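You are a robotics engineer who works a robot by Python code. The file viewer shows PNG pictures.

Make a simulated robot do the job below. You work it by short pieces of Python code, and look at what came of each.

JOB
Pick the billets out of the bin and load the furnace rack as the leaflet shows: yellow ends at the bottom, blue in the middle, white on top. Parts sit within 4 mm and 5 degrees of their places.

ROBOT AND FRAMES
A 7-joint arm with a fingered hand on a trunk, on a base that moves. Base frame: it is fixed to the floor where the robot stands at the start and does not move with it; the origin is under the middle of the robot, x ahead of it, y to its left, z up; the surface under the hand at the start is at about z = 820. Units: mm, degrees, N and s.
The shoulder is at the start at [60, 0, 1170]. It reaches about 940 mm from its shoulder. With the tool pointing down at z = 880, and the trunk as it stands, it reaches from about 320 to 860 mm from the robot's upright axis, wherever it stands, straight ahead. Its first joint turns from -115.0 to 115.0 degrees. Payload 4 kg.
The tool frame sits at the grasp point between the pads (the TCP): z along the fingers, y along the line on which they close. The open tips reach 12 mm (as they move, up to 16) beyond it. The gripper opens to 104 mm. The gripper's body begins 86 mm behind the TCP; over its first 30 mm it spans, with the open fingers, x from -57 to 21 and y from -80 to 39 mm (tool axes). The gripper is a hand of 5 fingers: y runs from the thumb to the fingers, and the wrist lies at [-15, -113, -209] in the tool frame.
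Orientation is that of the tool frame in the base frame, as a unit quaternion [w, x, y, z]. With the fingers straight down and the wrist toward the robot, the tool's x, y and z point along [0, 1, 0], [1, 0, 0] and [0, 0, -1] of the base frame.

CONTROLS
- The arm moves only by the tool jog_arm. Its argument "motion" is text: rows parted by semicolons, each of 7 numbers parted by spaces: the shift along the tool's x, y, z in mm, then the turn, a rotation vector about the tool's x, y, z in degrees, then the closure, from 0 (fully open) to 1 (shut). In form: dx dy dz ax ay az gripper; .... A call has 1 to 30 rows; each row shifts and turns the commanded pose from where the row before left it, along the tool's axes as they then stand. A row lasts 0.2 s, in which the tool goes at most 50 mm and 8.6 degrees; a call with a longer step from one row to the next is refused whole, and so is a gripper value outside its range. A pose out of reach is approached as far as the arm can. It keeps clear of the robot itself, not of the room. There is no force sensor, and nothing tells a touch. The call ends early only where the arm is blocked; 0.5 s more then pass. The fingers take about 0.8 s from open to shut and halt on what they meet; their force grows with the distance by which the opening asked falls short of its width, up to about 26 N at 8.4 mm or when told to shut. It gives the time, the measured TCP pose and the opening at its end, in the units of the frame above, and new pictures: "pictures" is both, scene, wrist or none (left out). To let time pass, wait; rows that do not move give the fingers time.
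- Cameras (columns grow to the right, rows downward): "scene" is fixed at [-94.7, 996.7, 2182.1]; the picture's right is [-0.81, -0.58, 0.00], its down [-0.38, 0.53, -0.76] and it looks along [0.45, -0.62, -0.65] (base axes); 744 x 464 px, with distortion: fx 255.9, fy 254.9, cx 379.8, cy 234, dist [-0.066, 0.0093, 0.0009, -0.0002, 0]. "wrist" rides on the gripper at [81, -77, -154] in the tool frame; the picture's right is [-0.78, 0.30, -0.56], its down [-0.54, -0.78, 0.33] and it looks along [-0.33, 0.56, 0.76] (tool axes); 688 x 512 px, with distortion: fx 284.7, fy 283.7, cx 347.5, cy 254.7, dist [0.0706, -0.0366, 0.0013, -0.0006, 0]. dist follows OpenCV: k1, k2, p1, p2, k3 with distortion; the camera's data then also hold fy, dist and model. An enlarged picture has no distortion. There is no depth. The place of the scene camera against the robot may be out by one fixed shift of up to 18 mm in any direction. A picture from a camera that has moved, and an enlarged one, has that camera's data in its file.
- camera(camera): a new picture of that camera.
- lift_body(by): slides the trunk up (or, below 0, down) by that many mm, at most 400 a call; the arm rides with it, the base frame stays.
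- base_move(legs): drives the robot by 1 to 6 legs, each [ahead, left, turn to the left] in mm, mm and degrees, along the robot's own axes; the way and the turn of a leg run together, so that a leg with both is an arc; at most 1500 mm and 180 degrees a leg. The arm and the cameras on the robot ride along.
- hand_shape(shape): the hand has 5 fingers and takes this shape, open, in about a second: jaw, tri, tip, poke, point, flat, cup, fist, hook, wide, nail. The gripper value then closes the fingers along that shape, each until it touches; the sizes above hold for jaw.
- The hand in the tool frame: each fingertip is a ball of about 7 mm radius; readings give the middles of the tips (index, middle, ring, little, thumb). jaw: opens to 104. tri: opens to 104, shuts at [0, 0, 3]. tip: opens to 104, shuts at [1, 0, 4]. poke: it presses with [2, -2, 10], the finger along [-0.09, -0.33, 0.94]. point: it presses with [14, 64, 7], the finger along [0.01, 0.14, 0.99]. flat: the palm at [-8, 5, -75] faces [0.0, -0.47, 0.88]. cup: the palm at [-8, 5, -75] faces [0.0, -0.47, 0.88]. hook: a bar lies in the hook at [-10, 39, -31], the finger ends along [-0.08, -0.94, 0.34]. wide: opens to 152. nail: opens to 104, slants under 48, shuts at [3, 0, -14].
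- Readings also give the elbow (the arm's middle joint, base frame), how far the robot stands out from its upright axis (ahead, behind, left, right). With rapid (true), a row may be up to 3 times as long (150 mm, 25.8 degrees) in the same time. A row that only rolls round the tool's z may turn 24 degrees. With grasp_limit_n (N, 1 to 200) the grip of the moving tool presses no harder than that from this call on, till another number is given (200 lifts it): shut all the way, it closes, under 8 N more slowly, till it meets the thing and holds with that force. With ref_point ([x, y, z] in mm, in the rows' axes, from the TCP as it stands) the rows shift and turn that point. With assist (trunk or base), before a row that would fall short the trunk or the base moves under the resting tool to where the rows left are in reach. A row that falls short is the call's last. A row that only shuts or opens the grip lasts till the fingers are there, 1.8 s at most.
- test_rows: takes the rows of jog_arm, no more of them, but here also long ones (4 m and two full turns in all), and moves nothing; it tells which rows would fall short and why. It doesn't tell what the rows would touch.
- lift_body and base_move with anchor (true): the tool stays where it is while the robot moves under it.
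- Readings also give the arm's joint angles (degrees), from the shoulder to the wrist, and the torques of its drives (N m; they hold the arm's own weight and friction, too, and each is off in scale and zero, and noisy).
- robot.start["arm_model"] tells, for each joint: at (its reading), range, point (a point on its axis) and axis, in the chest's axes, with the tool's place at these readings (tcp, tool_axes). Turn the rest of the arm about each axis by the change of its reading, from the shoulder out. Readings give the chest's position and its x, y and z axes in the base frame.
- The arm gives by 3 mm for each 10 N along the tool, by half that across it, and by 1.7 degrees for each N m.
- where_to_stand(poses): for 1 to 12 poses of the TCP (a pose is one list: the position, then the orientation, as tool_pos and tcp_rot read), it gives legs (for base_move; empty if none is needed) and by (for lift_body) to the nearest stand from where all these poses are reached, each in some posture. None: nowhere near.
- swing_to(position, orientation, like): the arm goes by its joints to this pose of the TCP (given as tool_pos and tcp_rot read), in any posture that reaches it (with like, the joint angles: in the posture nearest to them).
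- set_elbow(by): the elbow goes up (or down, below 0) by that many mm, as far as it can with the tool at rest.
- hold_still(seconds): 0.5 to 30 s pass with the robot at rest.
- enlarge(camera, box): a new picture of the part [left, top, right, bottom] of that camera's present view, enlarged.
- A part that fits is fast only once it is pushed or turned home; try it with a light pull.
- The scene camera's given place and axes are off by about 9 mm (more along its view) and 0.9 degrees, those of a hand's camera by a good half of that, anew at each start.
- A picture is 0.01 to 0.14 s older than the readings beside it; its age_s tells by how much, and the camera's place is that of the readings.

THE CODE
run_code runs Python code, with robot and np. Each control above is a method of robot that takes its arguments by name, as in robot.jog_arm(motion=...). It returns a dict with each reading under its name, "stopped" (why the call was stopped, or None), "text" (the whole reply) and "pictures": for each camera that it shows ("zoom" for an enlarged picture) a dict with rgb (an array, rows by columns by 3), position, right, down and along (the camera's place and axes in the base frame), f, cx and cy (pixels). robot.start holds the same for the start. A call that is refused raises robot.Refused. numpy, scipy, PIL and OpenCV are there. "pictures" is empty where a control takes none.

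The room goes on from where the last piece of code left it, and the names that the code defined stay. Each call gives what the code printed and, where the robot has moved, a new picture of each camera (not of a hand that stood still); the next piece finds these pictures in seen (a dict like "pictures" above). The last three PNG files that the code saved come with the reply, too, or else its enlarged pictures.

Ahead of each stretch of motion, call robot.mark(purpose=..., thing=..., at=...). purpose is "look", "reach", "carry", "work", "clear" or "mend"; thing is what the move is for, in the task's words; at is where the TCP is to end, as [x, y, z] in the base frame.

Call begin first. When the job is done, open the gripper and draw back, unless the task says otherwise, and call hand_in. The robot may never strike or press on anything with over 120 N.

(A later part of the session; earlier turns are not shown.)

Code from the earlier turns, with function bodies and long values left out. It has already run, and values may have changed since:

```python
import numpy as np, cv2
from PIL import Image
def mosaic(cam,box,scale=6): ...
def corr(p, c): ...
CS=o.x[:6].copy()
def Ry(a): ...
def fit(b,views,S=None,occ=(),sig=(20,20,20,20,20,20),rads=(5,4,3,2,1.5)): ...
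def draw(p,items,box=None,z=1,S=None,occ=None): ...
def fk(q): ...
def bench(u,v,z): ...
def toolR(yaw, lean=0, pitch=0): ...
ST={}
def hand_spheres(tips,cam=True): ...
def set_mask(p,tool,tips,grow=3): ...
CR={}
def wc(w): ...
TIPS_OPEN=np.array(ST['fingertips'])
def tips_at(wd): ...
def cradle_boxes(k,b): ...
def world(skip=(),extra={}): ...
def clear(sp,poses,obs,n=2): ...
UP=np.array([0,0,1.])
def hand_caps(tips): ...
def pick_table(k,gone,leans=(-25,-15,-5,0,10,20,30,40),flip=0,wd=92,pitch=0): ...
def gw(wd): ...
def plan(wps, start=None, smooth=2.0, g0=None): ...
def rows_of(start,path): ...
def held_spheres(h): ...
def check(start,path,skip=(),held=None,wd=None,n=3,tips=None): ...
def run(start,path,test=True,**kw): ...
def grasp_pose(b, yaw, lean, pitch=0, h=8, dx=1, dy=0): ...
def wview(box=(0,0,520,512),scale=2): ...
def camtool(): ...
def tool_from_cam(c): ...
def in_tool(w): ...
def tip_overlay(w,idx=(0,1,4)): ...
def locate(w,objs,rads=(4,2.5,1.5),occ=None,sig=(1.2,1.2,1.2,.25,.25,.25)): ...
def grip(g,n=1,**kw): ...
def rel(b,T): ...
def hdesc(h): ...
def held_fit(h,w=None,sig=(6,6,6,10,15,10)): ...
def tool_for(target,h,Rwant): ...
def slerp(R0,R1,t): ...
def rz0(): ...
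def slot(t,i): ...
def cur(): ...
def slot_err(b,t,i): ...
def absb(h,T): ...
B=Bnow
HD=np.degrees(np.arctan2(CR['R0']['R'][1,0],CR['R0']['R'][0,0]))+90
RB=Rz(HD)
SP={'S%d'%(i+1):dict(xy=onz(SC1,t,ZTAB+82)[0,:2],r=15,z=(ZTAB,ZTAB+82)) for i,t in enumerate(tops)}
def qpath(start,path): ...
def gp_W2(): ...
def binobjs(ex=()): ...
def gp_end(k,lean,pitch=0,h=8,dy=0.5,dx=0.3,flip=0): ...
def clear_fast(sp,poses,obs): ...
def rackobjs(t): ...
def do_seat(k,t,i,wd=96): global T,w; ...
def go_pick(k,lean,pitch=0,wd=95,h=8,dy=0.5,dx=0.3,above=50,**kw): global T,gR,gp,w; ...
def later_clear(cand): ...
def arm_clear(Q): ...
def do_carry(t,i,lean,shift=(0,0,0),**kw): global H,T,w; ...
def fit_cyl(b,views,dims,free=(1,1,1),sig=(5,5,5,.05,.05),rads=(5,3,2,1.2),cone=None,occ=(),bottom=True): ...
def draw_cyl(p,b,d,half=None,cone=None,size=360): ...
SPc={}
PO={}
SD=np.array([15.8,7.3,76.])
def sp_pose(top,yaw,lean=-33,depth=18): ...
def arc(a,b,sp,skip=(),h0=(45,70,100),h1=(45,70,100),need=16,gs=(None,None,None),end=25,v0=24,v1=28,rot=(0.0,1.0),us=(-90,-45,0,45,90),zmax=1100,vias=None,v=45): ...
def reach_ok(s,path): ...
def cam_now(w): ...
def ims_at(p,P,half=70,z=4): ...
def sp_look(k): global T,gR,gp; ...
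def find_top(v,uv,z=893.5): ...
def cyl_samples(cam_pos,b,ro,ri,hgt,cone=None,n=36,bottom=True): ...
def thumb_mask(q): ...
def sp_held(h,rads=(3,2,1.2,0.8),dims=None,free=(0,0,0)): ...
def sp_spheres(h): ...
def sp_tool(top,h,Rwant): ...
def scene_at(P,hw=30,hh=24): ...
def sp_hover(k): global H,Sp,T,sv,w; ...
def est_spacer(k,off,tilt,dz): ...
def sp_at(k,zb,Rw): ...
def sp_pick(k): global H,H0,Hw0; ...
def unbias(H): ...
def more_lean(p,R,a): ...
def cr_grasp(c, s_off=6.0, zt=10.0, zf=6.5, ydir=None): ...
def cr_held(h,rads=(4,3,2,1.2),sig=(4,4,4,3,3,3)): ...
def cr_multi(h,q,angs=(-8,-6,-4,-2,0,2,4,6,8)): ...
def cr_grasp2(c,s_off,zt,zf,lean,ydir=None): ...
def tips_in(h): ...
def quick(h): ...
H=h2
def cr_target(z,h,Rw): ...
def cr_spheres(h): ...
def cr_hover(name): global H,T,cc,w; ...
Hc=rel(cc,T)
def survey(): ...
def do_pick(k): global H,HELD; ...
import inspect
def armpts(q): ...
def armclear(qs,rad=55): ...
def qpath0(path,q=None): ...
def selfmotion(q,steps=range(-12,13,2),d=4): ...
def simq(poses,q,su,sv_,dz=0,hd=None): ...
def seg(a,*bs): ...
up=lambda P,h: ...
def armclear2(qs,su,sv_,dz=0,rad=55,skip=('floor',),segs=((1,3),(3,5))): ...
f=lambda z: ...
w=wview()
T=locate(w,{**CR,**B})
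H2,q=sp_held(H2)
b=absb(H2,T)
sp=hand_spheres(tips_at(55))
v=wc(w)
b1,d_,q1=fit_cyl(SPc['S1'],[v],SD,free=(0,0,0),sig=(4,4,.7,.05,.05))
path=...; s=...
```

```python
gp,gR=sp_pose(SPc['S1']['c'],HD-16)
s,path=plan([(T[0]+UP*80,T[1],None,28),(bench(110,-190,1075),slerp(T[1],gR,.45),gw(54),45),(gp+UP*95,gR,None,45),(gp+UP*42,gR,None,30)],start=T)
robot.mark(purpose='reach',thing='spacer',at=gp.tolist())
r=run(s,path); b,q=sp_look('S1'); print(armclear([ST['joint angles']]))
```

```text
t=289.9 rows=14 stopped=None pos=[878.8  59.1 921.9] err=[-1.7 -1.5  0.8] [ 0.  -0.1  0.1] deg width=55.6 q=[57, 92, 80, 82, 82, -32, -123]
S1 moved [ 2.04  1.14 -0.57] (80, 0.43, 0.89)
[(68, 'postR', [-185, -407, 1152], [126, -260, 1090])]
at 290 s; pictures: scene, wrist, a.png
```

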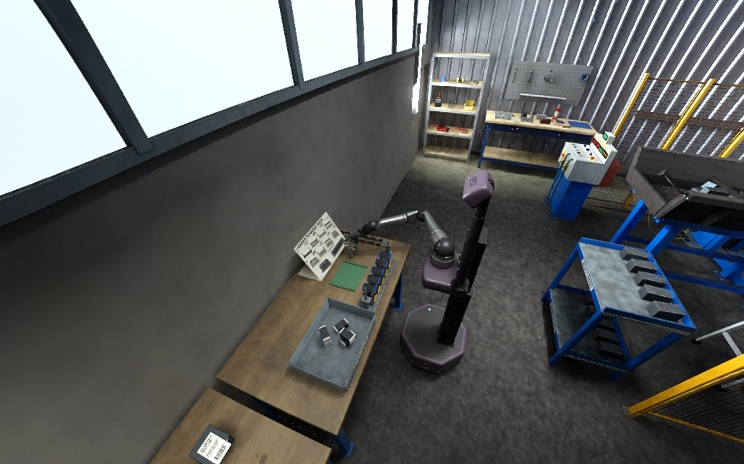

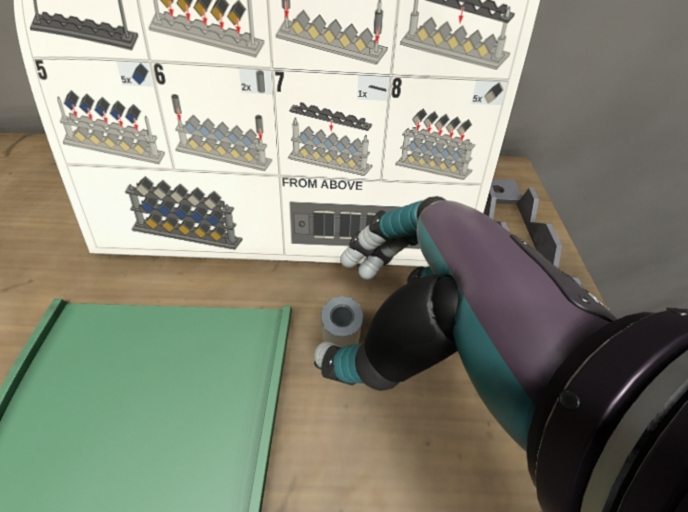

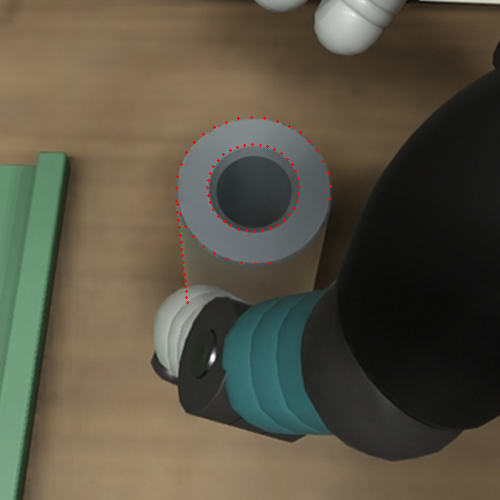

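```python
SPc['S1']=b; gp,gR=sp_pose(b['c'],HD-16,-35)
ok=sp_pick('S1'); print(ok)
Hu=unbias(H); Rw=toolR(HD+32,-31)
pp,pR=sp_tool(PO['postL']['c']+UP*88,Hu,Rw); Hs=Hu
ps,_=sp_at('postL',920.5,pR); c0=cur()
print('seat clear',clear(hand_spheres(tips_at(55)),[(ps+UP*z,pR) for z in (0,10,20,30,45)],world(),4))
s,path=plan([(c0[0]+UP*50,c0[1],None,22),(bench(170,0,1060),slerp(c0[1],pR,.45),None,40),(pp+RB@np.array([35,-40,18.]),pR,None,40),(pp+UP*10,pR,None,26),(pp,pR,None,14)],start=c0)
print(len(path),check(s,path,wd=30,held=sp_spheres(H),n=5),reach_ok(s,path))
qs=qpath0(path+[(ps+UP*60,pR,0),(ps,pR,0)]); print(qs[[-3,-1]].round(0),min(armclear(qs)),np.abs(np.diff(qs[:-2],axis=0)).max())
```

```text
t=291.2 rows=5 stopped=None pos=[881.4  59.9 878.8] err=[-1.1 -1.7  0.3] [-0.  -0.1  0.1] deg width=55.6 q=[57, 98, 78, 79, 80, -28, -125]
held top [ 10.04  -0.55 -11.02] axis [0.579, 0.022, -0.815] [15.8  7.3 76. ] (88, 0.35, 0.99)
expected [ 10.32  -0.8  -11.44] [0.573, -0.0, -0.819]
grip t=293.5 22.3 [[9.6, 14.0, 4.7], [-8.6, 17.0, 4.1], [-25.6, -5.5, -62.7], [-35.3, -7.3, -68.6], [-0.2, -21.9, 2.6]] [881.2, 60.1, 878.5] None
held top [  9.34   0.01 -11.33] axis [0.566, 0.012, -0.824] [15.8  7.3 76. ] (87, 0.31, 0.97)
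True
seat clear [(8.8, 'B2', np.int64(0), [-43.0, 4.0, -40.0]), (16.2, 'postL', np.int64(0), [-0.0, -26.0, -48.0]), (30.9, 'C1t-10', np.int64(0), [-0.0, -35.0, 2.0]), (37.2, 'C1t10', np.int64(0), [-10.0, 36.0, 4.0])]
19 [(-1.3, 'table', 0, [-26.0, -1.0, 40.0]), (9.0, 'postL', 18, [-26.0, -1.0, 40.0]), (36.8, 'tray', 0, [-26.0, -1.0, 40.0]), (69.9, 'B2', 13, [-26.0, -1.0, 40.0]), (72.6, 'B1', 12, [-26.0, -1.0, 40.0])] True
[[  35.   75.   98.  112.   97.  -44. -118.    0.]
 [  33.   83.   81.  115.   77.  -33. -110.    0.]] (51, 'postR', [-182, -403, 1123], [129, -263, 1047]) 4.54957426164907
at 294 s; pictures: scene, wrist, b.png
```

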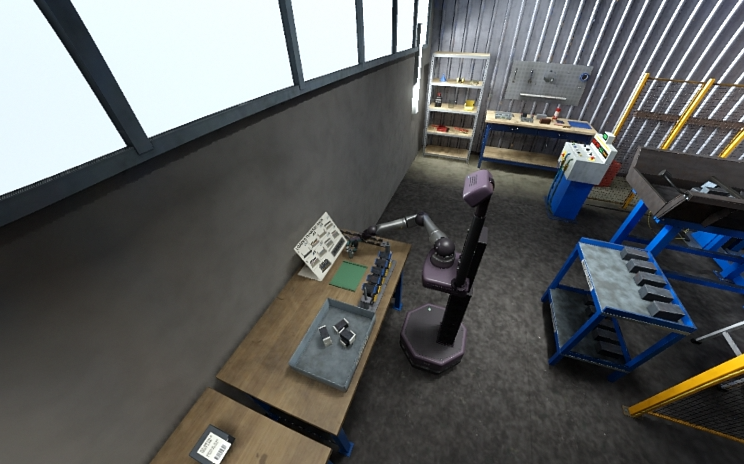

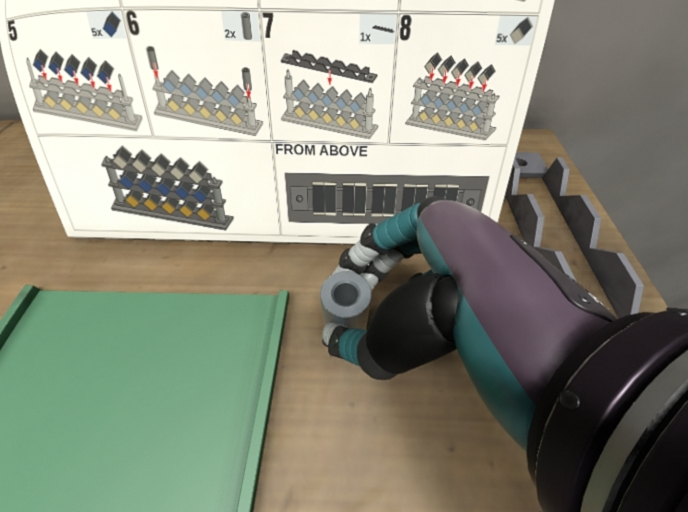

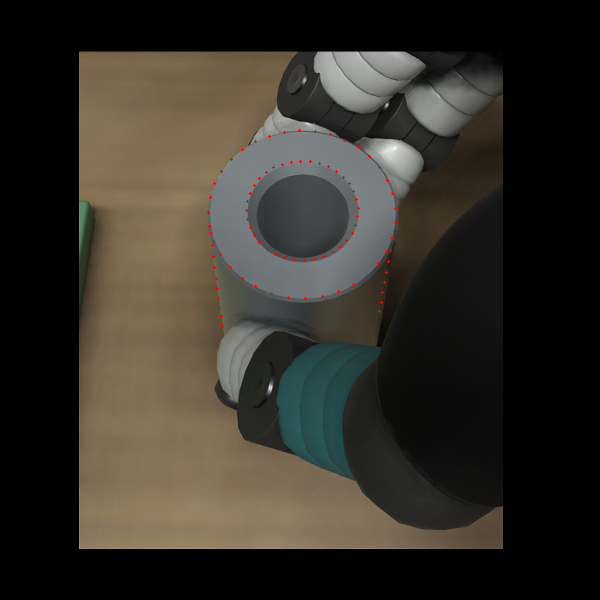

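```python
piv=np.array([0,0,3.5]); Rr=Ry(4); 
if (Rr@Hu['R'][:,2])[0]>Hu['R'][0,2]: Rr=Ry(-4)
Hs=dict(c=piv+Rr@(Hu['c']-piv),R=Rr@Hu['R']); print(Hs['R'][:,2])
pp,pR=sp_tool(PO['postL']['c']+UP*88,Hs,toolR(HD+42,-31)); ps,_=sp_at('postL',920.5,pR)
print('seat clear',clear(hand_spheres(tips_at(55)),[(ps+UP*z,pR) for z in (0,10,20,30,45)],world(),3))
s,path=plan([(c0[0]+UP*50,c0[1],None,22),(bench(170,0,1060),slerp(c0[1],pR,.45),None,40),(pp+RB@np.array([35,-40,18.]),pR,None,40),(pp+UP*10,pR,None,26),(pp,pR,None,14)],start=c0)
qs=qpath0(path+[(ps+UP*60,pR,0),(ps,pR,0)]); print(qs[[-3,-1]].round(0),min(armclear(qs)))
assert reach_ok(s,path)
robot.mark(purpose='carry',thing='spacer',at=ps.tolist())
r=run(s,path); print(r['fingertips']); H=Hs
sp_hover('postL')
```

```text
[ 0.5  -0.01 -0.87]
seat clear [(14.0, 'postL', np.int64(0), [-0.0, -26.0, -48.0]), (17.1, 'B2', np.int64(0), [-43.0, 4.0, -40.0]), (31.0, 'C1t-10', np.int64(0), [-0.0, -35.0, 2.0])]
[[  33.   77.   99.  107.  105.  -49. -135.    0.]
 [  32.   85.   84.  110.   90.  -37. -133.    0.]] (51, 'postR', [-182, -403, 1123], [129, -263, 1047])
t=298.7 rows=19 stopped=None pos=[ 512.8  336.4 1101.9] err=[-0.2 -1.1 -0.6] [ 0.  -0.2 -0. ] deg width=19.6 q=[34, 77, 100, 108, 105, -49, -135]
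[[9.2, 14.7, 4.4], [-8.6, 17.7, 4.2], [-24.9, -5.4, -63.8], [-37.2, -4.8, -70.9], [-0.2, -21.9, 2.6]]
held top [  5.99   1.17 -11.9 ] axis [0.475, 0.055, -0.878] [15.8  7.3 76. ] (91, 0.27, 0.98)
locate n=867 med=0.47 in=0.82 dv=[-0.62  2.05 -0.44  0.06 -0.01 -0.05] tool-reading=[ 0.35 -1.05 -1.14] [ 0.09 -0.02 -0.06]
wrist bottom-post [-3.1 -4.4  9.2] tilt [3.6 1.2]
both bottom-post [-3.1 -4.  11.7] tilt [2.9 0.1]
scene bottom-post [-2.8 -4.5 10.7] tilt [3.5 0. ]
post [-0.7  1.  -0.1] (162, 0.38, 0.86) (73, 0.4, 0.79) (39, 0.46, 0.87)
at 299 s; pictures: scene, wrist, a.png, b.png
```

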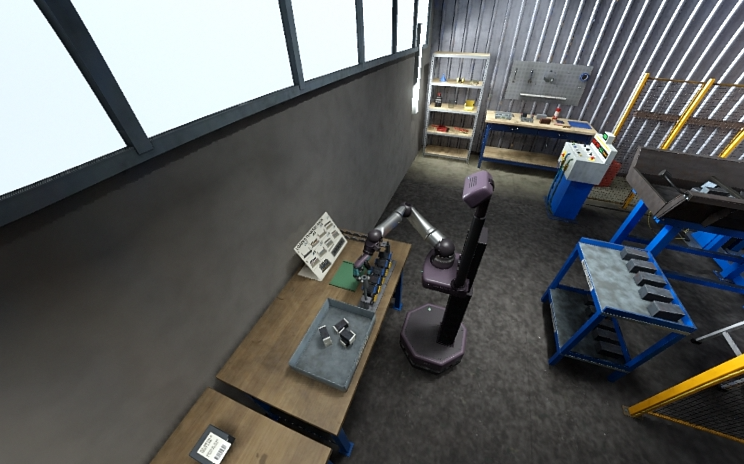

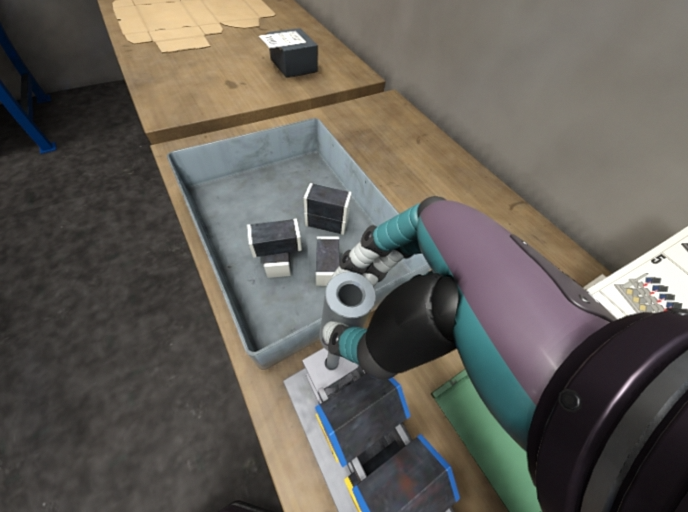

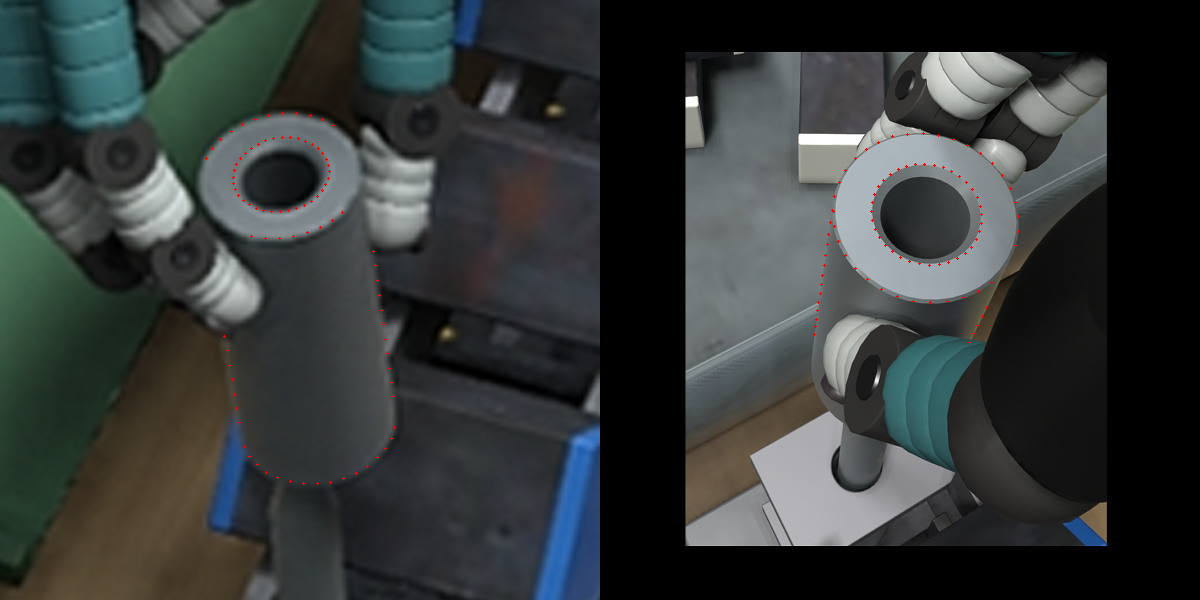

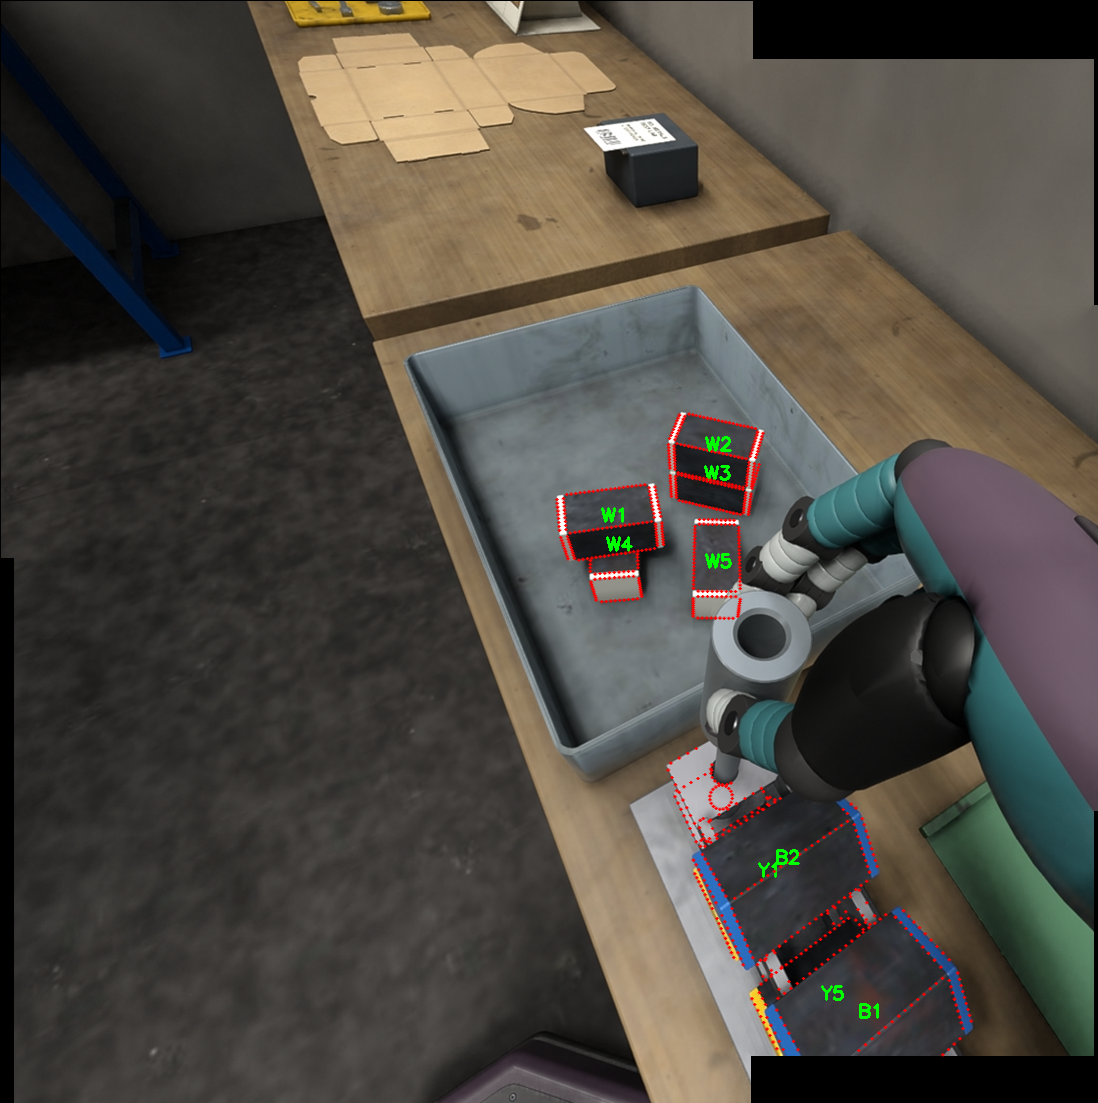

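```python
Hs=rel(est_spacer('postL',(-2.6,-3.9),(3.0,0.2),10.5),T)
f=lambda z:sp_at('postL',z,T[1])
ps,R1=f(920.5); print('seat clear',clear(hand_spheres(tips_at(55)),[(ps+UP*z,R1) for z in (0,10,20,30,45)],world(),3))
s,path=plan([(*f(1036),None,3.5,2.0),(*f(1020),None,5),(*f(995),None,9),(*f(935),None,16),(*f(919),None,8)],start=T,smooth=1.5); assert reach_ok(s,path); r=run(s,path)
H2,q=sp_held(H); w=wview(); T=locate(w,{**CR,**B}); b=absb(H2,T); print('top',(b['c']-PO['postL']['c'])@RB,b['c'][2])
Image.fromarray(draw_cyl(q,H2,SD,size=600)).save('a.png')
```

```text
seat clear [(13.0, 'postL', np.int64(0), [-0.0, -26.0, -48.0]), (19.4, 'B2', np.int64(0), [-43.0, 4.0, -40.0]), (29.2, 'C1t-10', np.int64(0), [-0.0, -35.0, 2.0])]
t=302.2 rows=15 stopped=None pos=[510.9 340.7 983.3] err=[-0.6  2.   3. ] [-0.1  0.3  0.2] deg width=19.5 q=[33, 84, 84, 112, 86, -36, -129]
held top [  5.76   0.95 -12.51] axis [0.461, 0.055, -0.885] [15.8  7.3 76. ] (75, 0.35, 0.97)
locate n=783 med=0.44 in=0.81 dv=[-1.01  0.64 -1.    0.12  0.01  0.  ] tool-reading=[ 0.35 -2.37 -1.35] [ 0.13  0.03 -0.15]
top [  0.21   0.03 -33.3 ] 995.7201045374636
at 302 s; pictures: scene, wrist, a.png
```

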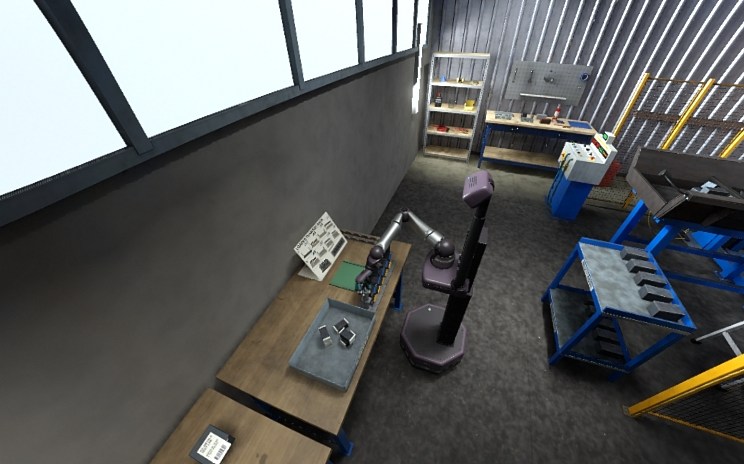

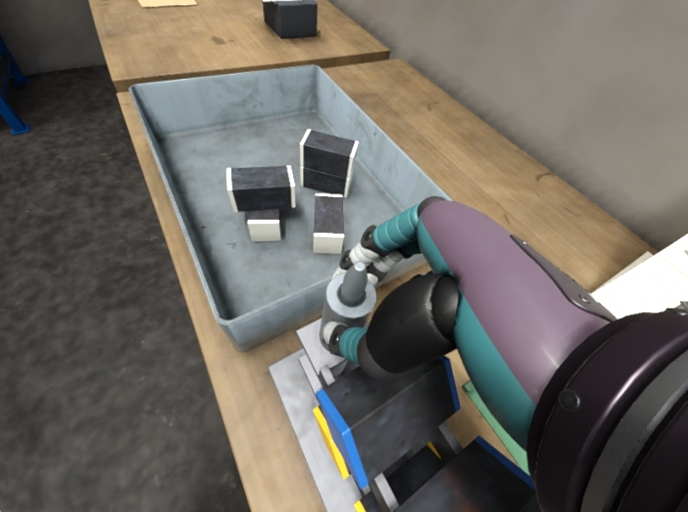

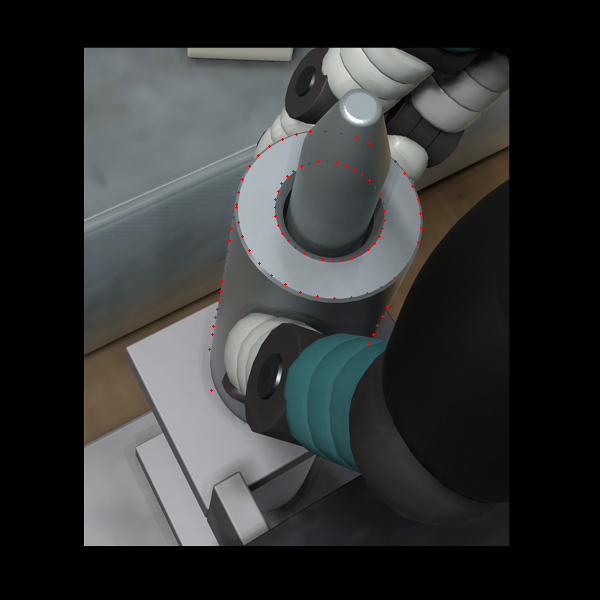

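```python
robot.mark(purpose='clear',thing='spacer',at=(T[0]+UP*75).tolist())
r=grip(gw(55),2)
w=wview(); T=locate(w,{**CR,**B})
SPc['S1']=dict(c=np.r_[PO['postL']['c'][:2],996.3],R=np.eye(3)); SP['S1']=dict(xy=SP['S3']['xy'],r=16,z=(920.3,996.3))
import linecache
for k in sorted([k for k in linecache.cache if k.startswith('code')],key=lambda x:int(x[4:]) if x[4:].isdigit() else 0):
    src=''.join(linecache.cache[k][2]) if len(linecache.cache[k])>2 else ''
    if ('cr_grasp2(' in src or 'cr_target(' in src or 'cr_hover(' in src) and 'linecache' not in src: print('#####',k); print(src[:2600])
```

```text
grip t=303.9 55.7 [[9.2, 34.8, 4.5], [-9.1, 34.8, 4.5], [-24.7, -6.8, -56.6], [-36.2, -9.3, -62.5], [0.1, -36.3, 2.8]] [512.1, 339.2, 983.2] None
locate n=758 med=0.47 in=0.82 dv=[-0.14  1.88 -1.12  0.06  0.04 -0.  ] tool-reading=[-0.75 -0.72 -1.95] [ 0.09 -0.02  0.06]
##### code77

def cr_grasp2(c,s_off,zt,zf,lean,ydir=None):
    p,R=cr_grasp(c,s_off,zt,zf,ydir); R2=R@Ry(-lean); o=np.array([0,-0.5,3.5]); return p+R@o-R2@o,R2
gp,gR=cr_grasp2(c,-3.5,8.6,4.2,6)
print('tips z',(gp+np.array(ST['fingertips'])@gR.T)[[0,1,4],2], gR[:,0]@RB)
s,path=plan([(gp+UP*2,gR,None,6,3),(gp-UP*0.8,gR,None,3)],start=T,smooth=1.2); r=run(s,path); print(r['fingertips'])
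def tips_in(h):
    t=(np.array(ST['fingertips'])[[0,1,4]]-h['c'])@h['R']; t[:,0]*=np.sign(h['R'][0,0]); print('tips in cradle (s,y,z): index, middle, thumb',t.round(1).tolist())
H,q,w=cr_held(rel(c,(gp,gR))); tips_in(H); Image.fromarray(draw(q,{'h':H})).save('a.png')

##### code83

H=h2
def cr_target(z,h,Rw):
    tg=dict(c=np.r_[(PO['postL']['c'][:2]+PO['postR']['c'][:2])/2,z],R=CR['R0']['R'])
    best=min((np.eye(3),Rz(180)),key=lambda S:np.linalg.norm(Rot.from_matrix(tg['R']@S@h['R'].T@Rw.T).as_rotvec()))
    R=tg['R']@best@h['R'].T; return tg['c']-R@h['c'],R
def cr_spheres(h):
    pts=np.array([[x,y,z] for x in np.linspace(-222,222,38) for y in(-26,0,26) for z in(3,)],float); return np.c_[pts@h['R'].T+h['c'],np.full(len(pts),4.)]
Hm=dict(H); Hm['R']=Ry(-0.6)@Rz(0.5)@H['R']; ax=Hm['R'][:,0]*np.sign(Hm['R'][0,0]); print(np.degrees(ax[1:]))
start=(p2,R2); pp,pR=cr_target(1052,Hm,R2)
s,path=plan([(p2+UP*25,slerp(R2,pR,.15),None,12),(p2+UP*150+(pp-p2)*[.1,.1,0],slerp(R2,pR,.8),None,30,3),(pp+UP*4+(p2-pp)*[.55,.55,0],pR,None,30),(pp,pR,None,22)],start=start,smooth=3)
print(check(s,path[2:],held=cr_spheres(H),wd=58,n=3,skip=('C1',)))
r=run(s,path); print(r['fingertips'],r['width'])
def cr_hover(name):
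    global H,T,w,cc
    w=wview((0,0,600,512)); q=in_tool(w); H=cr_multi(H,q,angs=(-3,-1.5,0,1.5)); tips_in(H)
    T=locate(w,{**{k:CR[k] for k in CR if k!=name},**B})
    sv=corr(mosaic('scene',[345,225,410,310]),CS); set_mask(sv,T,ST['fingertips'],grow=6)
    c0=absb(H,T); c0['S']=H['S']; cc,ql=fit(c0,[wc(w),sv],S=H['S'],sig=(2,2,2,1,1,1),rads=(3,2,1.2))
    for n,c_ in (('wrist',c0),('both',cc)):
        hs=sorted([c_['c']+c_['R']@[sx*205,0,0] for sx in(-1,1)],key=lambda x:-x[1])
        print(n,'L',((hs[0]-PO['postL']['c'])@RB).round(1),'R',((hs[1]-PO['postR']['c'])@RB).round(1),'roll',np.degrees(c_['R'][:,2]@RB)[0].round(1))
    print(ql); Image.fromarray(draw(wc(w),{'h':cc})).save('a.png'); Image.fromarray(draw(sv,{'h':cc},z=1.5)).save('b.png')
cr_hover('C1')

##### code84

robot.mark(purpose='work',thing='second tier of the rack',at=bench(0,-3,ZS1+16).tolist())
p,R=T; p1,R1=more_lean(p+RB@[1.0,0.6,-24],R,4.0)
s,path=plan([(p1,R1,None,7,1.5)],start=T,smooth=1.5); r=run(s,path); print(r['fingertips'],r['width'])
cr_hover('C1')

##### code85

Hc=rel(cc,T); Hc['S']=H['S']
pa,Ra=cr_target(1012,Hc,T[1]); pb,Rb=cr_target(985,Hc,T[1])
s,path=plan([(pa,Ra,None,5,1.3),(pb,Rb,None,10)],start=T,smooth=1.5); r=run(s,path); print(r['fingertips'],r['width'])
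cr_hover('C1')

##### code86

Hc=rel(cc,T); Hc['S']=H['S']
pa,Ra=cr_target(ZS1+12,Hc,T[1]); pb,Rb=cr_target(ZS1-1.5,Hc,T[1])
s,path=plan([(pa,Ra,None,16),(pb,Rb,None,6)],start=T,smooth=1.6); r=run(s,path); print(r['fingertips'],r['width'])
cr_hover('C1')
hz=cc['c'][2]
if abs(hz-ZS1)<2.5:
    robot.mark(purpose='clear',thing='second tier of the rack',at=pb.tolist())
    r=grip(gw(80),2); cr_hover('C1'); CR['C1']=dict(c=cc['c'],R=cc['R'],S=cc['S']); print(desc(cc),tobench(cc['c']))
at 304 s; pictures: scene, wrist, 1041_zoom.png, 1042_zoom.png, 1043_zoom.png
```

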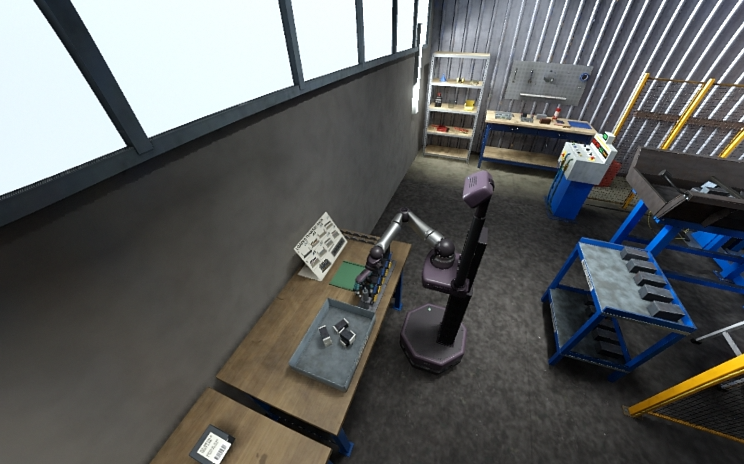

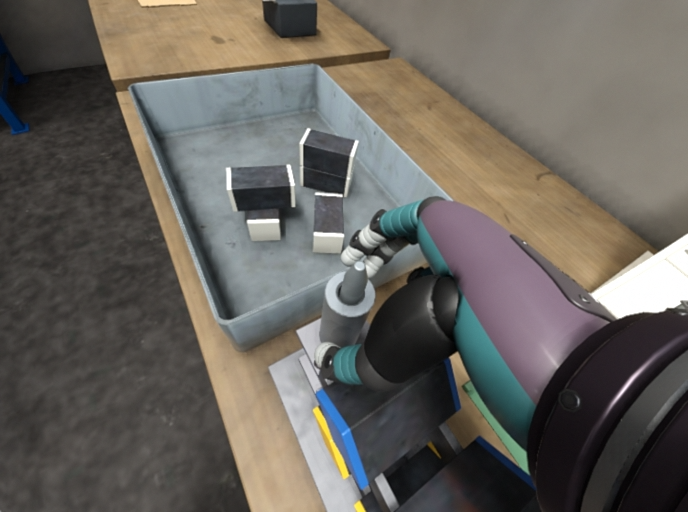

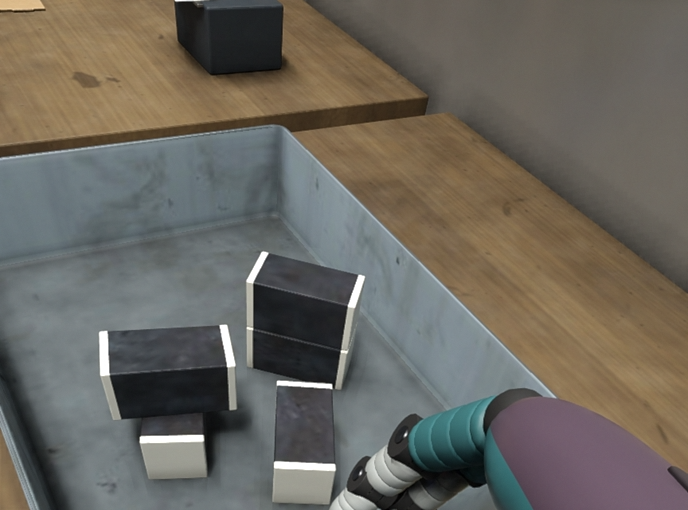

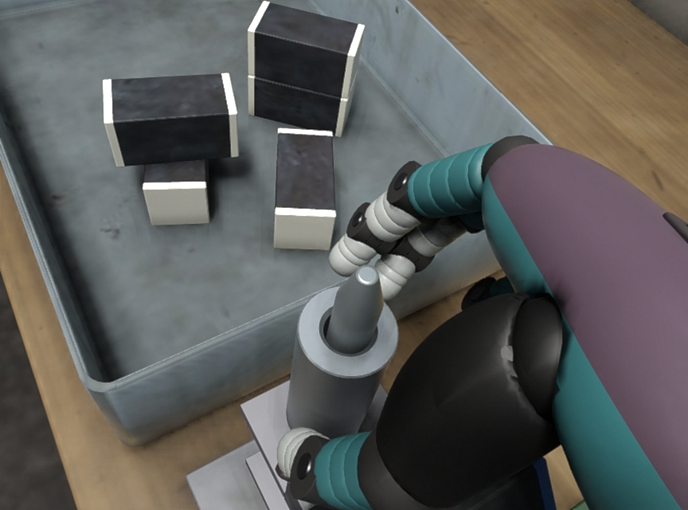

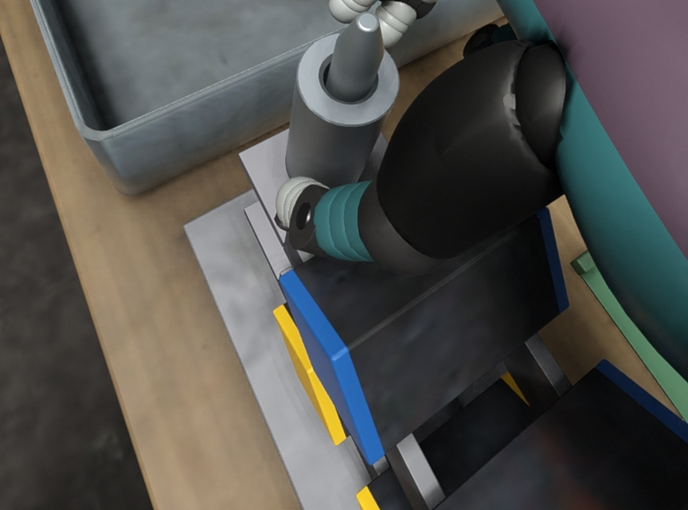

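```python
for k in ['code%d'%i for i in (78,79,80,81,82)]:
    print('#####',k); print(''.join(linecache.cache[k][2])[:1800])
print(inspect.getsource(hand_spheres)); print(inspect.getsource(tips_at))
print('Hc',Hc['c'],Hc['R'].round(3)); 
t=np.array([[8.8,35,4],[-9,35,4],[0,-35,3]]); print((t-Hc['c'])@Hc['R'])
```

```text
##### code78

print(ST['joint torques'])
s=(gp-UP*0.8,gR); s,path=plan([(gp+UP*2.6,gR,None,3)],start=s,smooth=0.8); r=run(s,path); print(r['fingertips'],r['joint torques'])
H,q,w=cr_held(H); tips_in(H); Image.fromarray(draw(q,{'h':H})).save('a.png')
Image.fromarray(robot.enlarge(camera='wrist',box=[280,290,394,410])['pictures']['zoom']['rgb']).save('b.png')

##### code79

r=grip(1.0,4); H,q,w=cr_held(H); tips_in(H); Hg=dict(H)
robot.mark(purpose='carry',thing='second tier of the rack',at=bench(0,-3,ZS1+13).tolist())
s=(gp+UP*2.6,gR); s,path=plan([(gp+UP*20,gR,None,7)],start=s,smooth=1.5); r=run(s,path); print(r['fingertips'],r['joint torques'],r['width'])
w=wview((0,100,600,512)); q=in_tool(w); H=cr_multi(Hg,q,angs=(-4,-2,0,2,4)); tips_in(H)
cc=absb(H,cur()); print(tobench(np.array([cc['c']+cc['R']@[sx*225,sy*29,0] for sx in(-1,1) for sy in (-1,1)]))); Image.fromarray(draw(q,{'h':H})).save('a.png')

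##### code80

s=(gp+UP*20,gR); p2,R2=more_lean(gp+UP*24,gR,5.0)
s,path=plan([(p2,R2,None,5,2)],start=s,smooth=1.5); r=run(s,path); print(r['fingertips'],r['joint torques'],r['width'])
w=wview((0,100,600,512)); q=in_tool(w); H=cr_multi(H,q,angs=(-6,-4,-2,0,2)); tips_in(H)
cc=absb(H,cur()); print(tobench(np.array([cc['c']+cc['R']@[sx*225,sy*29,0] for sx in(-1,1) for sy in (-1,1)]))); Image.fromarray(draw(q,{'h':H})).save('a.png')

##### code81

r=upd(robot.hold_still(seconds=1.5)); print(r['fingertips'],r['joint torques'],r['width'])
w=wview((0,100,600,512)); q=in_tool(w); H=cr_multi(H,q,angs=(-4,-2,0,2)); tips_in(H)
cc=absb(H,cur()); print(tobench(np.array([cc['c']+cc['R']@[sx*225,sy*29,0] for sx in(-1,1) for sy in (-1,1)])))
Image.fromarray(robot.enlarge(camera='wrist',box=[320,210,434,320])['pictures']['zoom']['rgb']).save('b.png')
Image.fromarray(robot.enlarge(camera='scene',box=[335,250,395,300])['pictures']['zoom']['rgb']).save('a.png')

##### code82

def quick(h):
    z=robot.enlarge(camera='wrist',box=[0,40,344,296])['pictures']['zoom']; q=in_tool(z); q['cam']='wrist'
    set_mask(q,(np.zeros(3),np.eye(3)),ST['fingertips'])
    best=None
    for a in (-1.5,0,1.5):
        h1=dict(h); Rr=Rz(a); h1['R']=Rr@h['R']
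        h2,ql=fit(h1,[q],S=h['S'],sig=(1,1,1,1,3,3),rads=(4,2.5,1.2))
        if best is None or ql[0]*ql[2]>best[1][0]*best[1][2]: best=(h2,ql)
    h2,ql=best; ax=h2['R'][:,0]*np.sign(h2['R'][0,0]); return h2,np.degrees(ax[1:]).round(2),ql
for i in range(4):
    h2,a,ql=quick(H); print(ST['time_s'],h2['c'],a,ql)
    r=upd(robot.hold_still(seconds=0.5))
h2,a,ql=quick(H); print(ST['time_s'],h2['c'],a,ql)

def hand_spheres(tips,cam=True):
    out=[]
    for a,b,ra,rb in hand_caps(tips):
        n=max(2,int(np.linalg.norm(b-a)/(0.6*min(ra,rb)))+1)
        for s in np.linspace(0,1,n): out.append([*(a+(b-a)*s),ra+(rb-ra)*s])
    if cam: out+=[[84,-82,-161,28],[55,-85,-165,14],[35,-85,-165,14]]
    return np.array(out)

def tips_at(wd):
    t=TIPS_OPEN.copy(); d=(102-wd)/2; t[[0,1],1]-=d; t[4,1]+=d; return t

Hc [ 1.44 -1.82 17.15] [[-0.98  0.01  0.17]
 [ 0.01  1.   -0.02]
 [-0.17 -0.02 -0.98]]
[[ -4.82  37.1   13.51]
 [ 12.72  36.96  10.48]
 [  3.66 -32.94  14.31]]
at 304 s; pictures: none, as the robot has not moved
```

```python
print(TIPS_OPEN)
cur_t=np.array(ST['fingertips']); print(cur_t)
S=CR['R0']['S']; rail=S[(np.abs(S[:,1]+28.8)<0.5)&(np.abs(S[:,0])<80)&(S[:,2]>2)][:,[0,2]]; print(rail[np.argsort(rail[:,0])].round(1).tolist())
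c=CR['C2']
for lean in (-12,-10,-8,-6,-4,0):
    gp,gR=cr_grasp2(c,-4.5,10.6,8.2,lean,-RB[:,1]); sp=hand_spheres(tips_at(80)); sp=sp[sp[:,0]<-18]
    print(lean,clear(sp,[(gp,gR)],cradle_boxes('C2',c),2),'tips z',((gp+tips_at(80)@gR.T)[[0,1,4],2]-c['c'][2]).round(1))
```

```text
[[  7.6  58.1   3. ]
 [ -9.6  59.5   3.7]
 [-25.   -6.9 -51.9]
 [-36.   -9.1 -54.7]
 [ -0.2 -58.5   2. ]]
[[  9.2  34.8   4.5]
 [ -9.1  34.8   4.5]
 [-24.7  -6.8 -56.6]
 [-36.2  -9.3 -62.5]
 [  0.1 -36.3   2.8]]
[[-77.9, 15.4], [-74.0, 11.5], [-69.8, 11.5], [-65.9, 15.4], [-62.0, 19.3], [-58.0, 23.2], [-54.1, 27.1], [-49.0, 29.2], [-42.5, 29.2], [-36.0, 29.2], [-29.4, 29.2], [-22.9, 29.2], [-17.8, 27.1], [-13.9, 23.2], [-10.0, 19.3], [-6.0, 15.4], [-2.1, 11.5], [2.1, 11.5], [6.0, 15.4], [10.0, 19.3], [13.9, 23.2], [17.8, 27.1], [22.9, 29.2], [29.4, 29.2], [36.0, 29.2], [42.5, 29.2], [49.0, 29.2], [54.1, 27.1], [58.0, 23.2], [62.0, 19.3], [65.9, 15.4], [69.8, 11.5], [74.0, 11.5], [77.9, 15.4]]
-12 [(-2.5, 'C2t-12', np.int64(0), [-27.0, 28.0, -32.0]), (7.5, 'C2u-12', np.int64(0), [-27.0, 28.0, -32.0])] tips z [ 9.8  5.5 12.5]
-10 [(-1.3, 'C2t-12', np.int64(0), [-27.0, 28.0, -32.0]), (8.7, 'C2u-12', np.int64(0), [-27.0, 28.0, -32.0])] tips z [ 9.5  5.8 12.5]
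-8 [(-0.2, 'C2t-12', np.int64(0), [-27.0, 28.0, -32.0]), (9.8, 'C2u-12', np.int64(0), [-27.0, 28.0, -32.0])] tips z [ 9.3  6.2 12.5]
-6 [(0.9, 'C2t-12', np.int64(0), [-27.0, 28.0, -32.0]), (10.9, 'C2u-12', np.int64(0), [-27.0, 28.0, -32.0])] tips z [ 9.   6.5 12.5]
-4 [(2.0, 'C2t-12', np.int64(0), [-27.0, 28.0, -32.0]), (11.9, 'C2u-12', np.int64(0), [-27.0, 28.0, -32.0])] tips z [ 8.8  6.8 12.5]
0 [(3.9, 'C2t-12', np.int64(0), [-27.0, 28.0, -32.0]), (13.9, 'C2u-12', np.int64(0), [-27.0, 28.0, -32.0])] tips z [ 8.2  7.5 12.5]
at 304 s; pictures: none, as the robot has not moved
```

```python
c=CR['C2']; gp,gR=cr_grasp2(c,-4.5,11,7.6,-2,-RB[:,1])
s,path=plan([(T[0]+UP*75,T[1],None,28),(bench(110,40,1085),slerp(T[1],gR,.33),gw(65),45),(bench(265,-330,975),slerp(T[1],gR,.92),gw(78),45),(gp+UP*75,gR,None,35),(gp+UP*32,gR,None,25)],start=T)
print(len(path),check(s,path,wd=58,n=2),check(s,path[6:],wd=78,n=3),reach_ok(s,path))
qs=qpath0(path+[(gp,gR,0)]); print(qs[-1].round(0),min(armclear(qs)),np.abs(np.diff(qs,axis=0)).max())
qg=qs[-1][:7]
Hn=rel(c,(gp,gR))
def rot_h(h,a):
    piv=np.array([0,0,3.5]); Rr=Ry(a); o=dict(h); o['c']=piv+Rr@(h['c']-piv); o['R']=Rr@h['R']; return o
sg=1 if (lambda h:(h['R'][:,0]*np.sign(h['R'][0,0]))[2])(rot_h(Hn,5))>(Hn['R'][:,0]*np.sign(Hn['R'][0,0]))[2] else -1
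print('droop sign',sg)
def cr_vs_arm(path,qs,h):
    sp=cr_spheres(h)[:,:3]; out=[]
    for (p,R,g),q in zip(path,qs):
        P_=armpts(q); W=p+sp@R.T; S_=np.array([P_[a]+(P_[b]-P_[a])*t for a,b in((0,1),(1,3),(3,5)) for t in np.linspace(0,1,12)])
        out.append(np.linalg.norm(W[:,None]-S_[None],axis=2).min()-60)
    return np.array(out).round(0)
def cr_path(start,h,z=1075):
    p0,R0=start; pp,pR=cr_target(z,h,toolR(HD,-9))
    return plan([(p0+UP*35+RB@[-10,-3,0],R0,None,14),(bench(225,-385,965),R0,None,26),(bench(170,-330,1045),slerp(R0,pR,.3),None,28,4.5),(bench(110,-130,z+20),slerp(R0,pR,.85),None,30,4.5),(pp+UP*6+RB@[25,-20,0],pR,None,28,4.5),(pp,pR,None,16)],start=start,smooth=3)
H8=rot_h(Hn,sg*7); st=more_lean(gp+UP*25,gR,7.0)
s2,path2=cr_path(st,H8); q2=qpath0(path2,qg); print(len(path2),q2[-1].round(0),q2[:,7].max(),np.abs(np.diff(q2,axis=0)).max(),min(armclear(q2)))
for a in (-5,0,8):
    h=rot_h(H8,sg*a); print(a,check(s2,path2[3:],held=cr_spheres(h),wd=58,n=4,skip=('C2',)),cr_vs_arm(path2,q2,h).min())
```

```text
25 [(6.9, 'C2t-12', 24, [-10.0, 38.0, 4.0]), (12.3, 'S1', 0, [-0.0, -35.0, -24.0])] [(14.5, 'C2t-12', 18, [-10.0, 48.0, 4.0]), (19.3, 'C2t-13', 18, [8.0, 46.0, 3.0]), (19.4, 'C2u-12', 18, [-10.0, 48.0, 4.0])] True
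[ 28.  91.  55.  34.  84. -73. -77.   0.] (65, 'postR', [-64, -277, 1160], [266, -272, 1044]) 8.5945698475183
droop sign -1
33 [  65.   46.  102.  128.   99.  -52. -100.    0.] 5.874533685917544e-13 4.590236057704097 (92, 'postR', [-84, -307, 1196], [239, -272, 1067])
-5 [(18.1, 'leaflet', 5, [225.0, -26.0, 27.0]), (21.6, 'table', 0, [-217.0, 26.0, -7.0]), (26.6, 'postR', 29, [-205.0, -0.0, -5.0]), (58.8, 'S2', 29, [-217.0, -0.0, -5.0])] 175.0
0 [(9.7, 'leaflet', 5, [223.0, -26.0, 46.0]), (40.4, 'table', 0, [-10.0, 38.0, 4.0]), (44.5, 'postL', 29, [199.0, -0.0, 41.0]), (44.5, 'postR', 29, [-204.0, -0.0, -22.0])] 172.0
8 [(3.6, 'leaflet', 5, [214.0, -26.0, 77.0]), (9.2, 'table', 0, [215.0, 26.0, 75.0]), (14.5, 'postL', 28, [215.0, -0.0, 76.0]), (46.3, 'S1', 29, [215.0, -0.0, 76.0])] 164.0
at 304 s; pictures: scene, wrist
```

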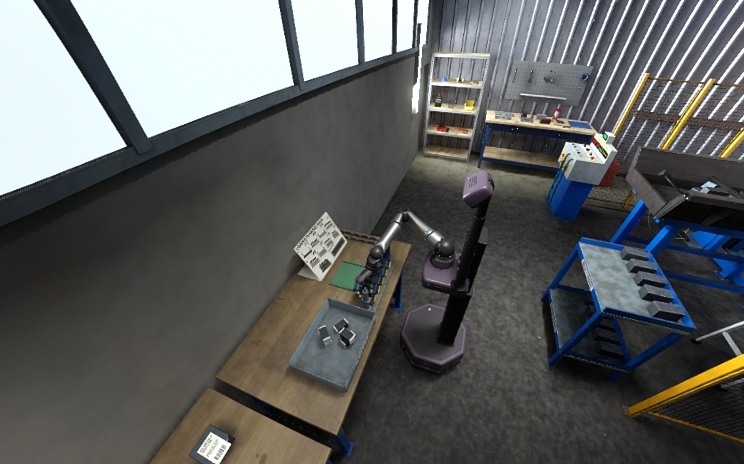

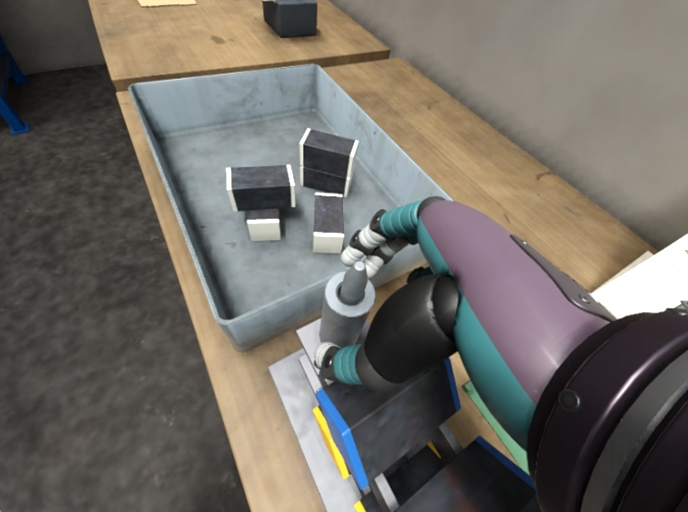

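```python
robot.mark(purpose='reach',thing='top tier of the rack',at=gp.tolist())
r=run(s,path,grasp_limit_n=200); print(r['fingertips'])
T=cur(); H,q,w=cr_held(rel(c,T)); tips_in(H); Image.fromarray(draw(q,{'h':H})).save('a.png'); print(rel(c,T)['c'])
sv=corr(mosaic('scene',[330,215,410,270]),CS); set_mask(sv,T,ST['fingertips'],grow=6)
c2,ql=fit(c,[sv],S=CR['R0']['S'],sig=(3,3,.3,.2,.2,2),rads=(3,2,1.2)); print('scene',(c2['c']-c['c'])@RB,ql); Image.fromarray(draw(sv,{'h':c2},z=1.5)).save('b.png')
```

```text
t=310.1 rows=25 stopped=None pos=[ 954.7 -132.6  864.9] err=[0.2 2.3 2.9] [-0.   0.1  0.2] deg width=77.8 q=[29, 87, 55, 37, 85, -75, -77]
[[8.7, 46.5, 4.3], [-8.0, 46.0, 4.2], [-24.7, -6.8, -56.6], [-36.2, -9.3, -62.5], [0.0, -46.8, 2.8]]
cradle in hand [-0.34  4.72 44.95] long axis y,z deg [0.27 2.02] roll -2.8 (361, 0.21, 0.96)
tips in cradle (s,y,z): index, middle, thumb [[7.8, -43.7, 38.9], [-8.9, -43.3, 38.4], [-1.4, 49.4, 44.6]]
[ 2.75  2.34 45.84]
scene [0.03 0.02 0.04] (496, 0.27, 0.86)
at 310 s; pictures: scene, wrist, a.png, b.png
```

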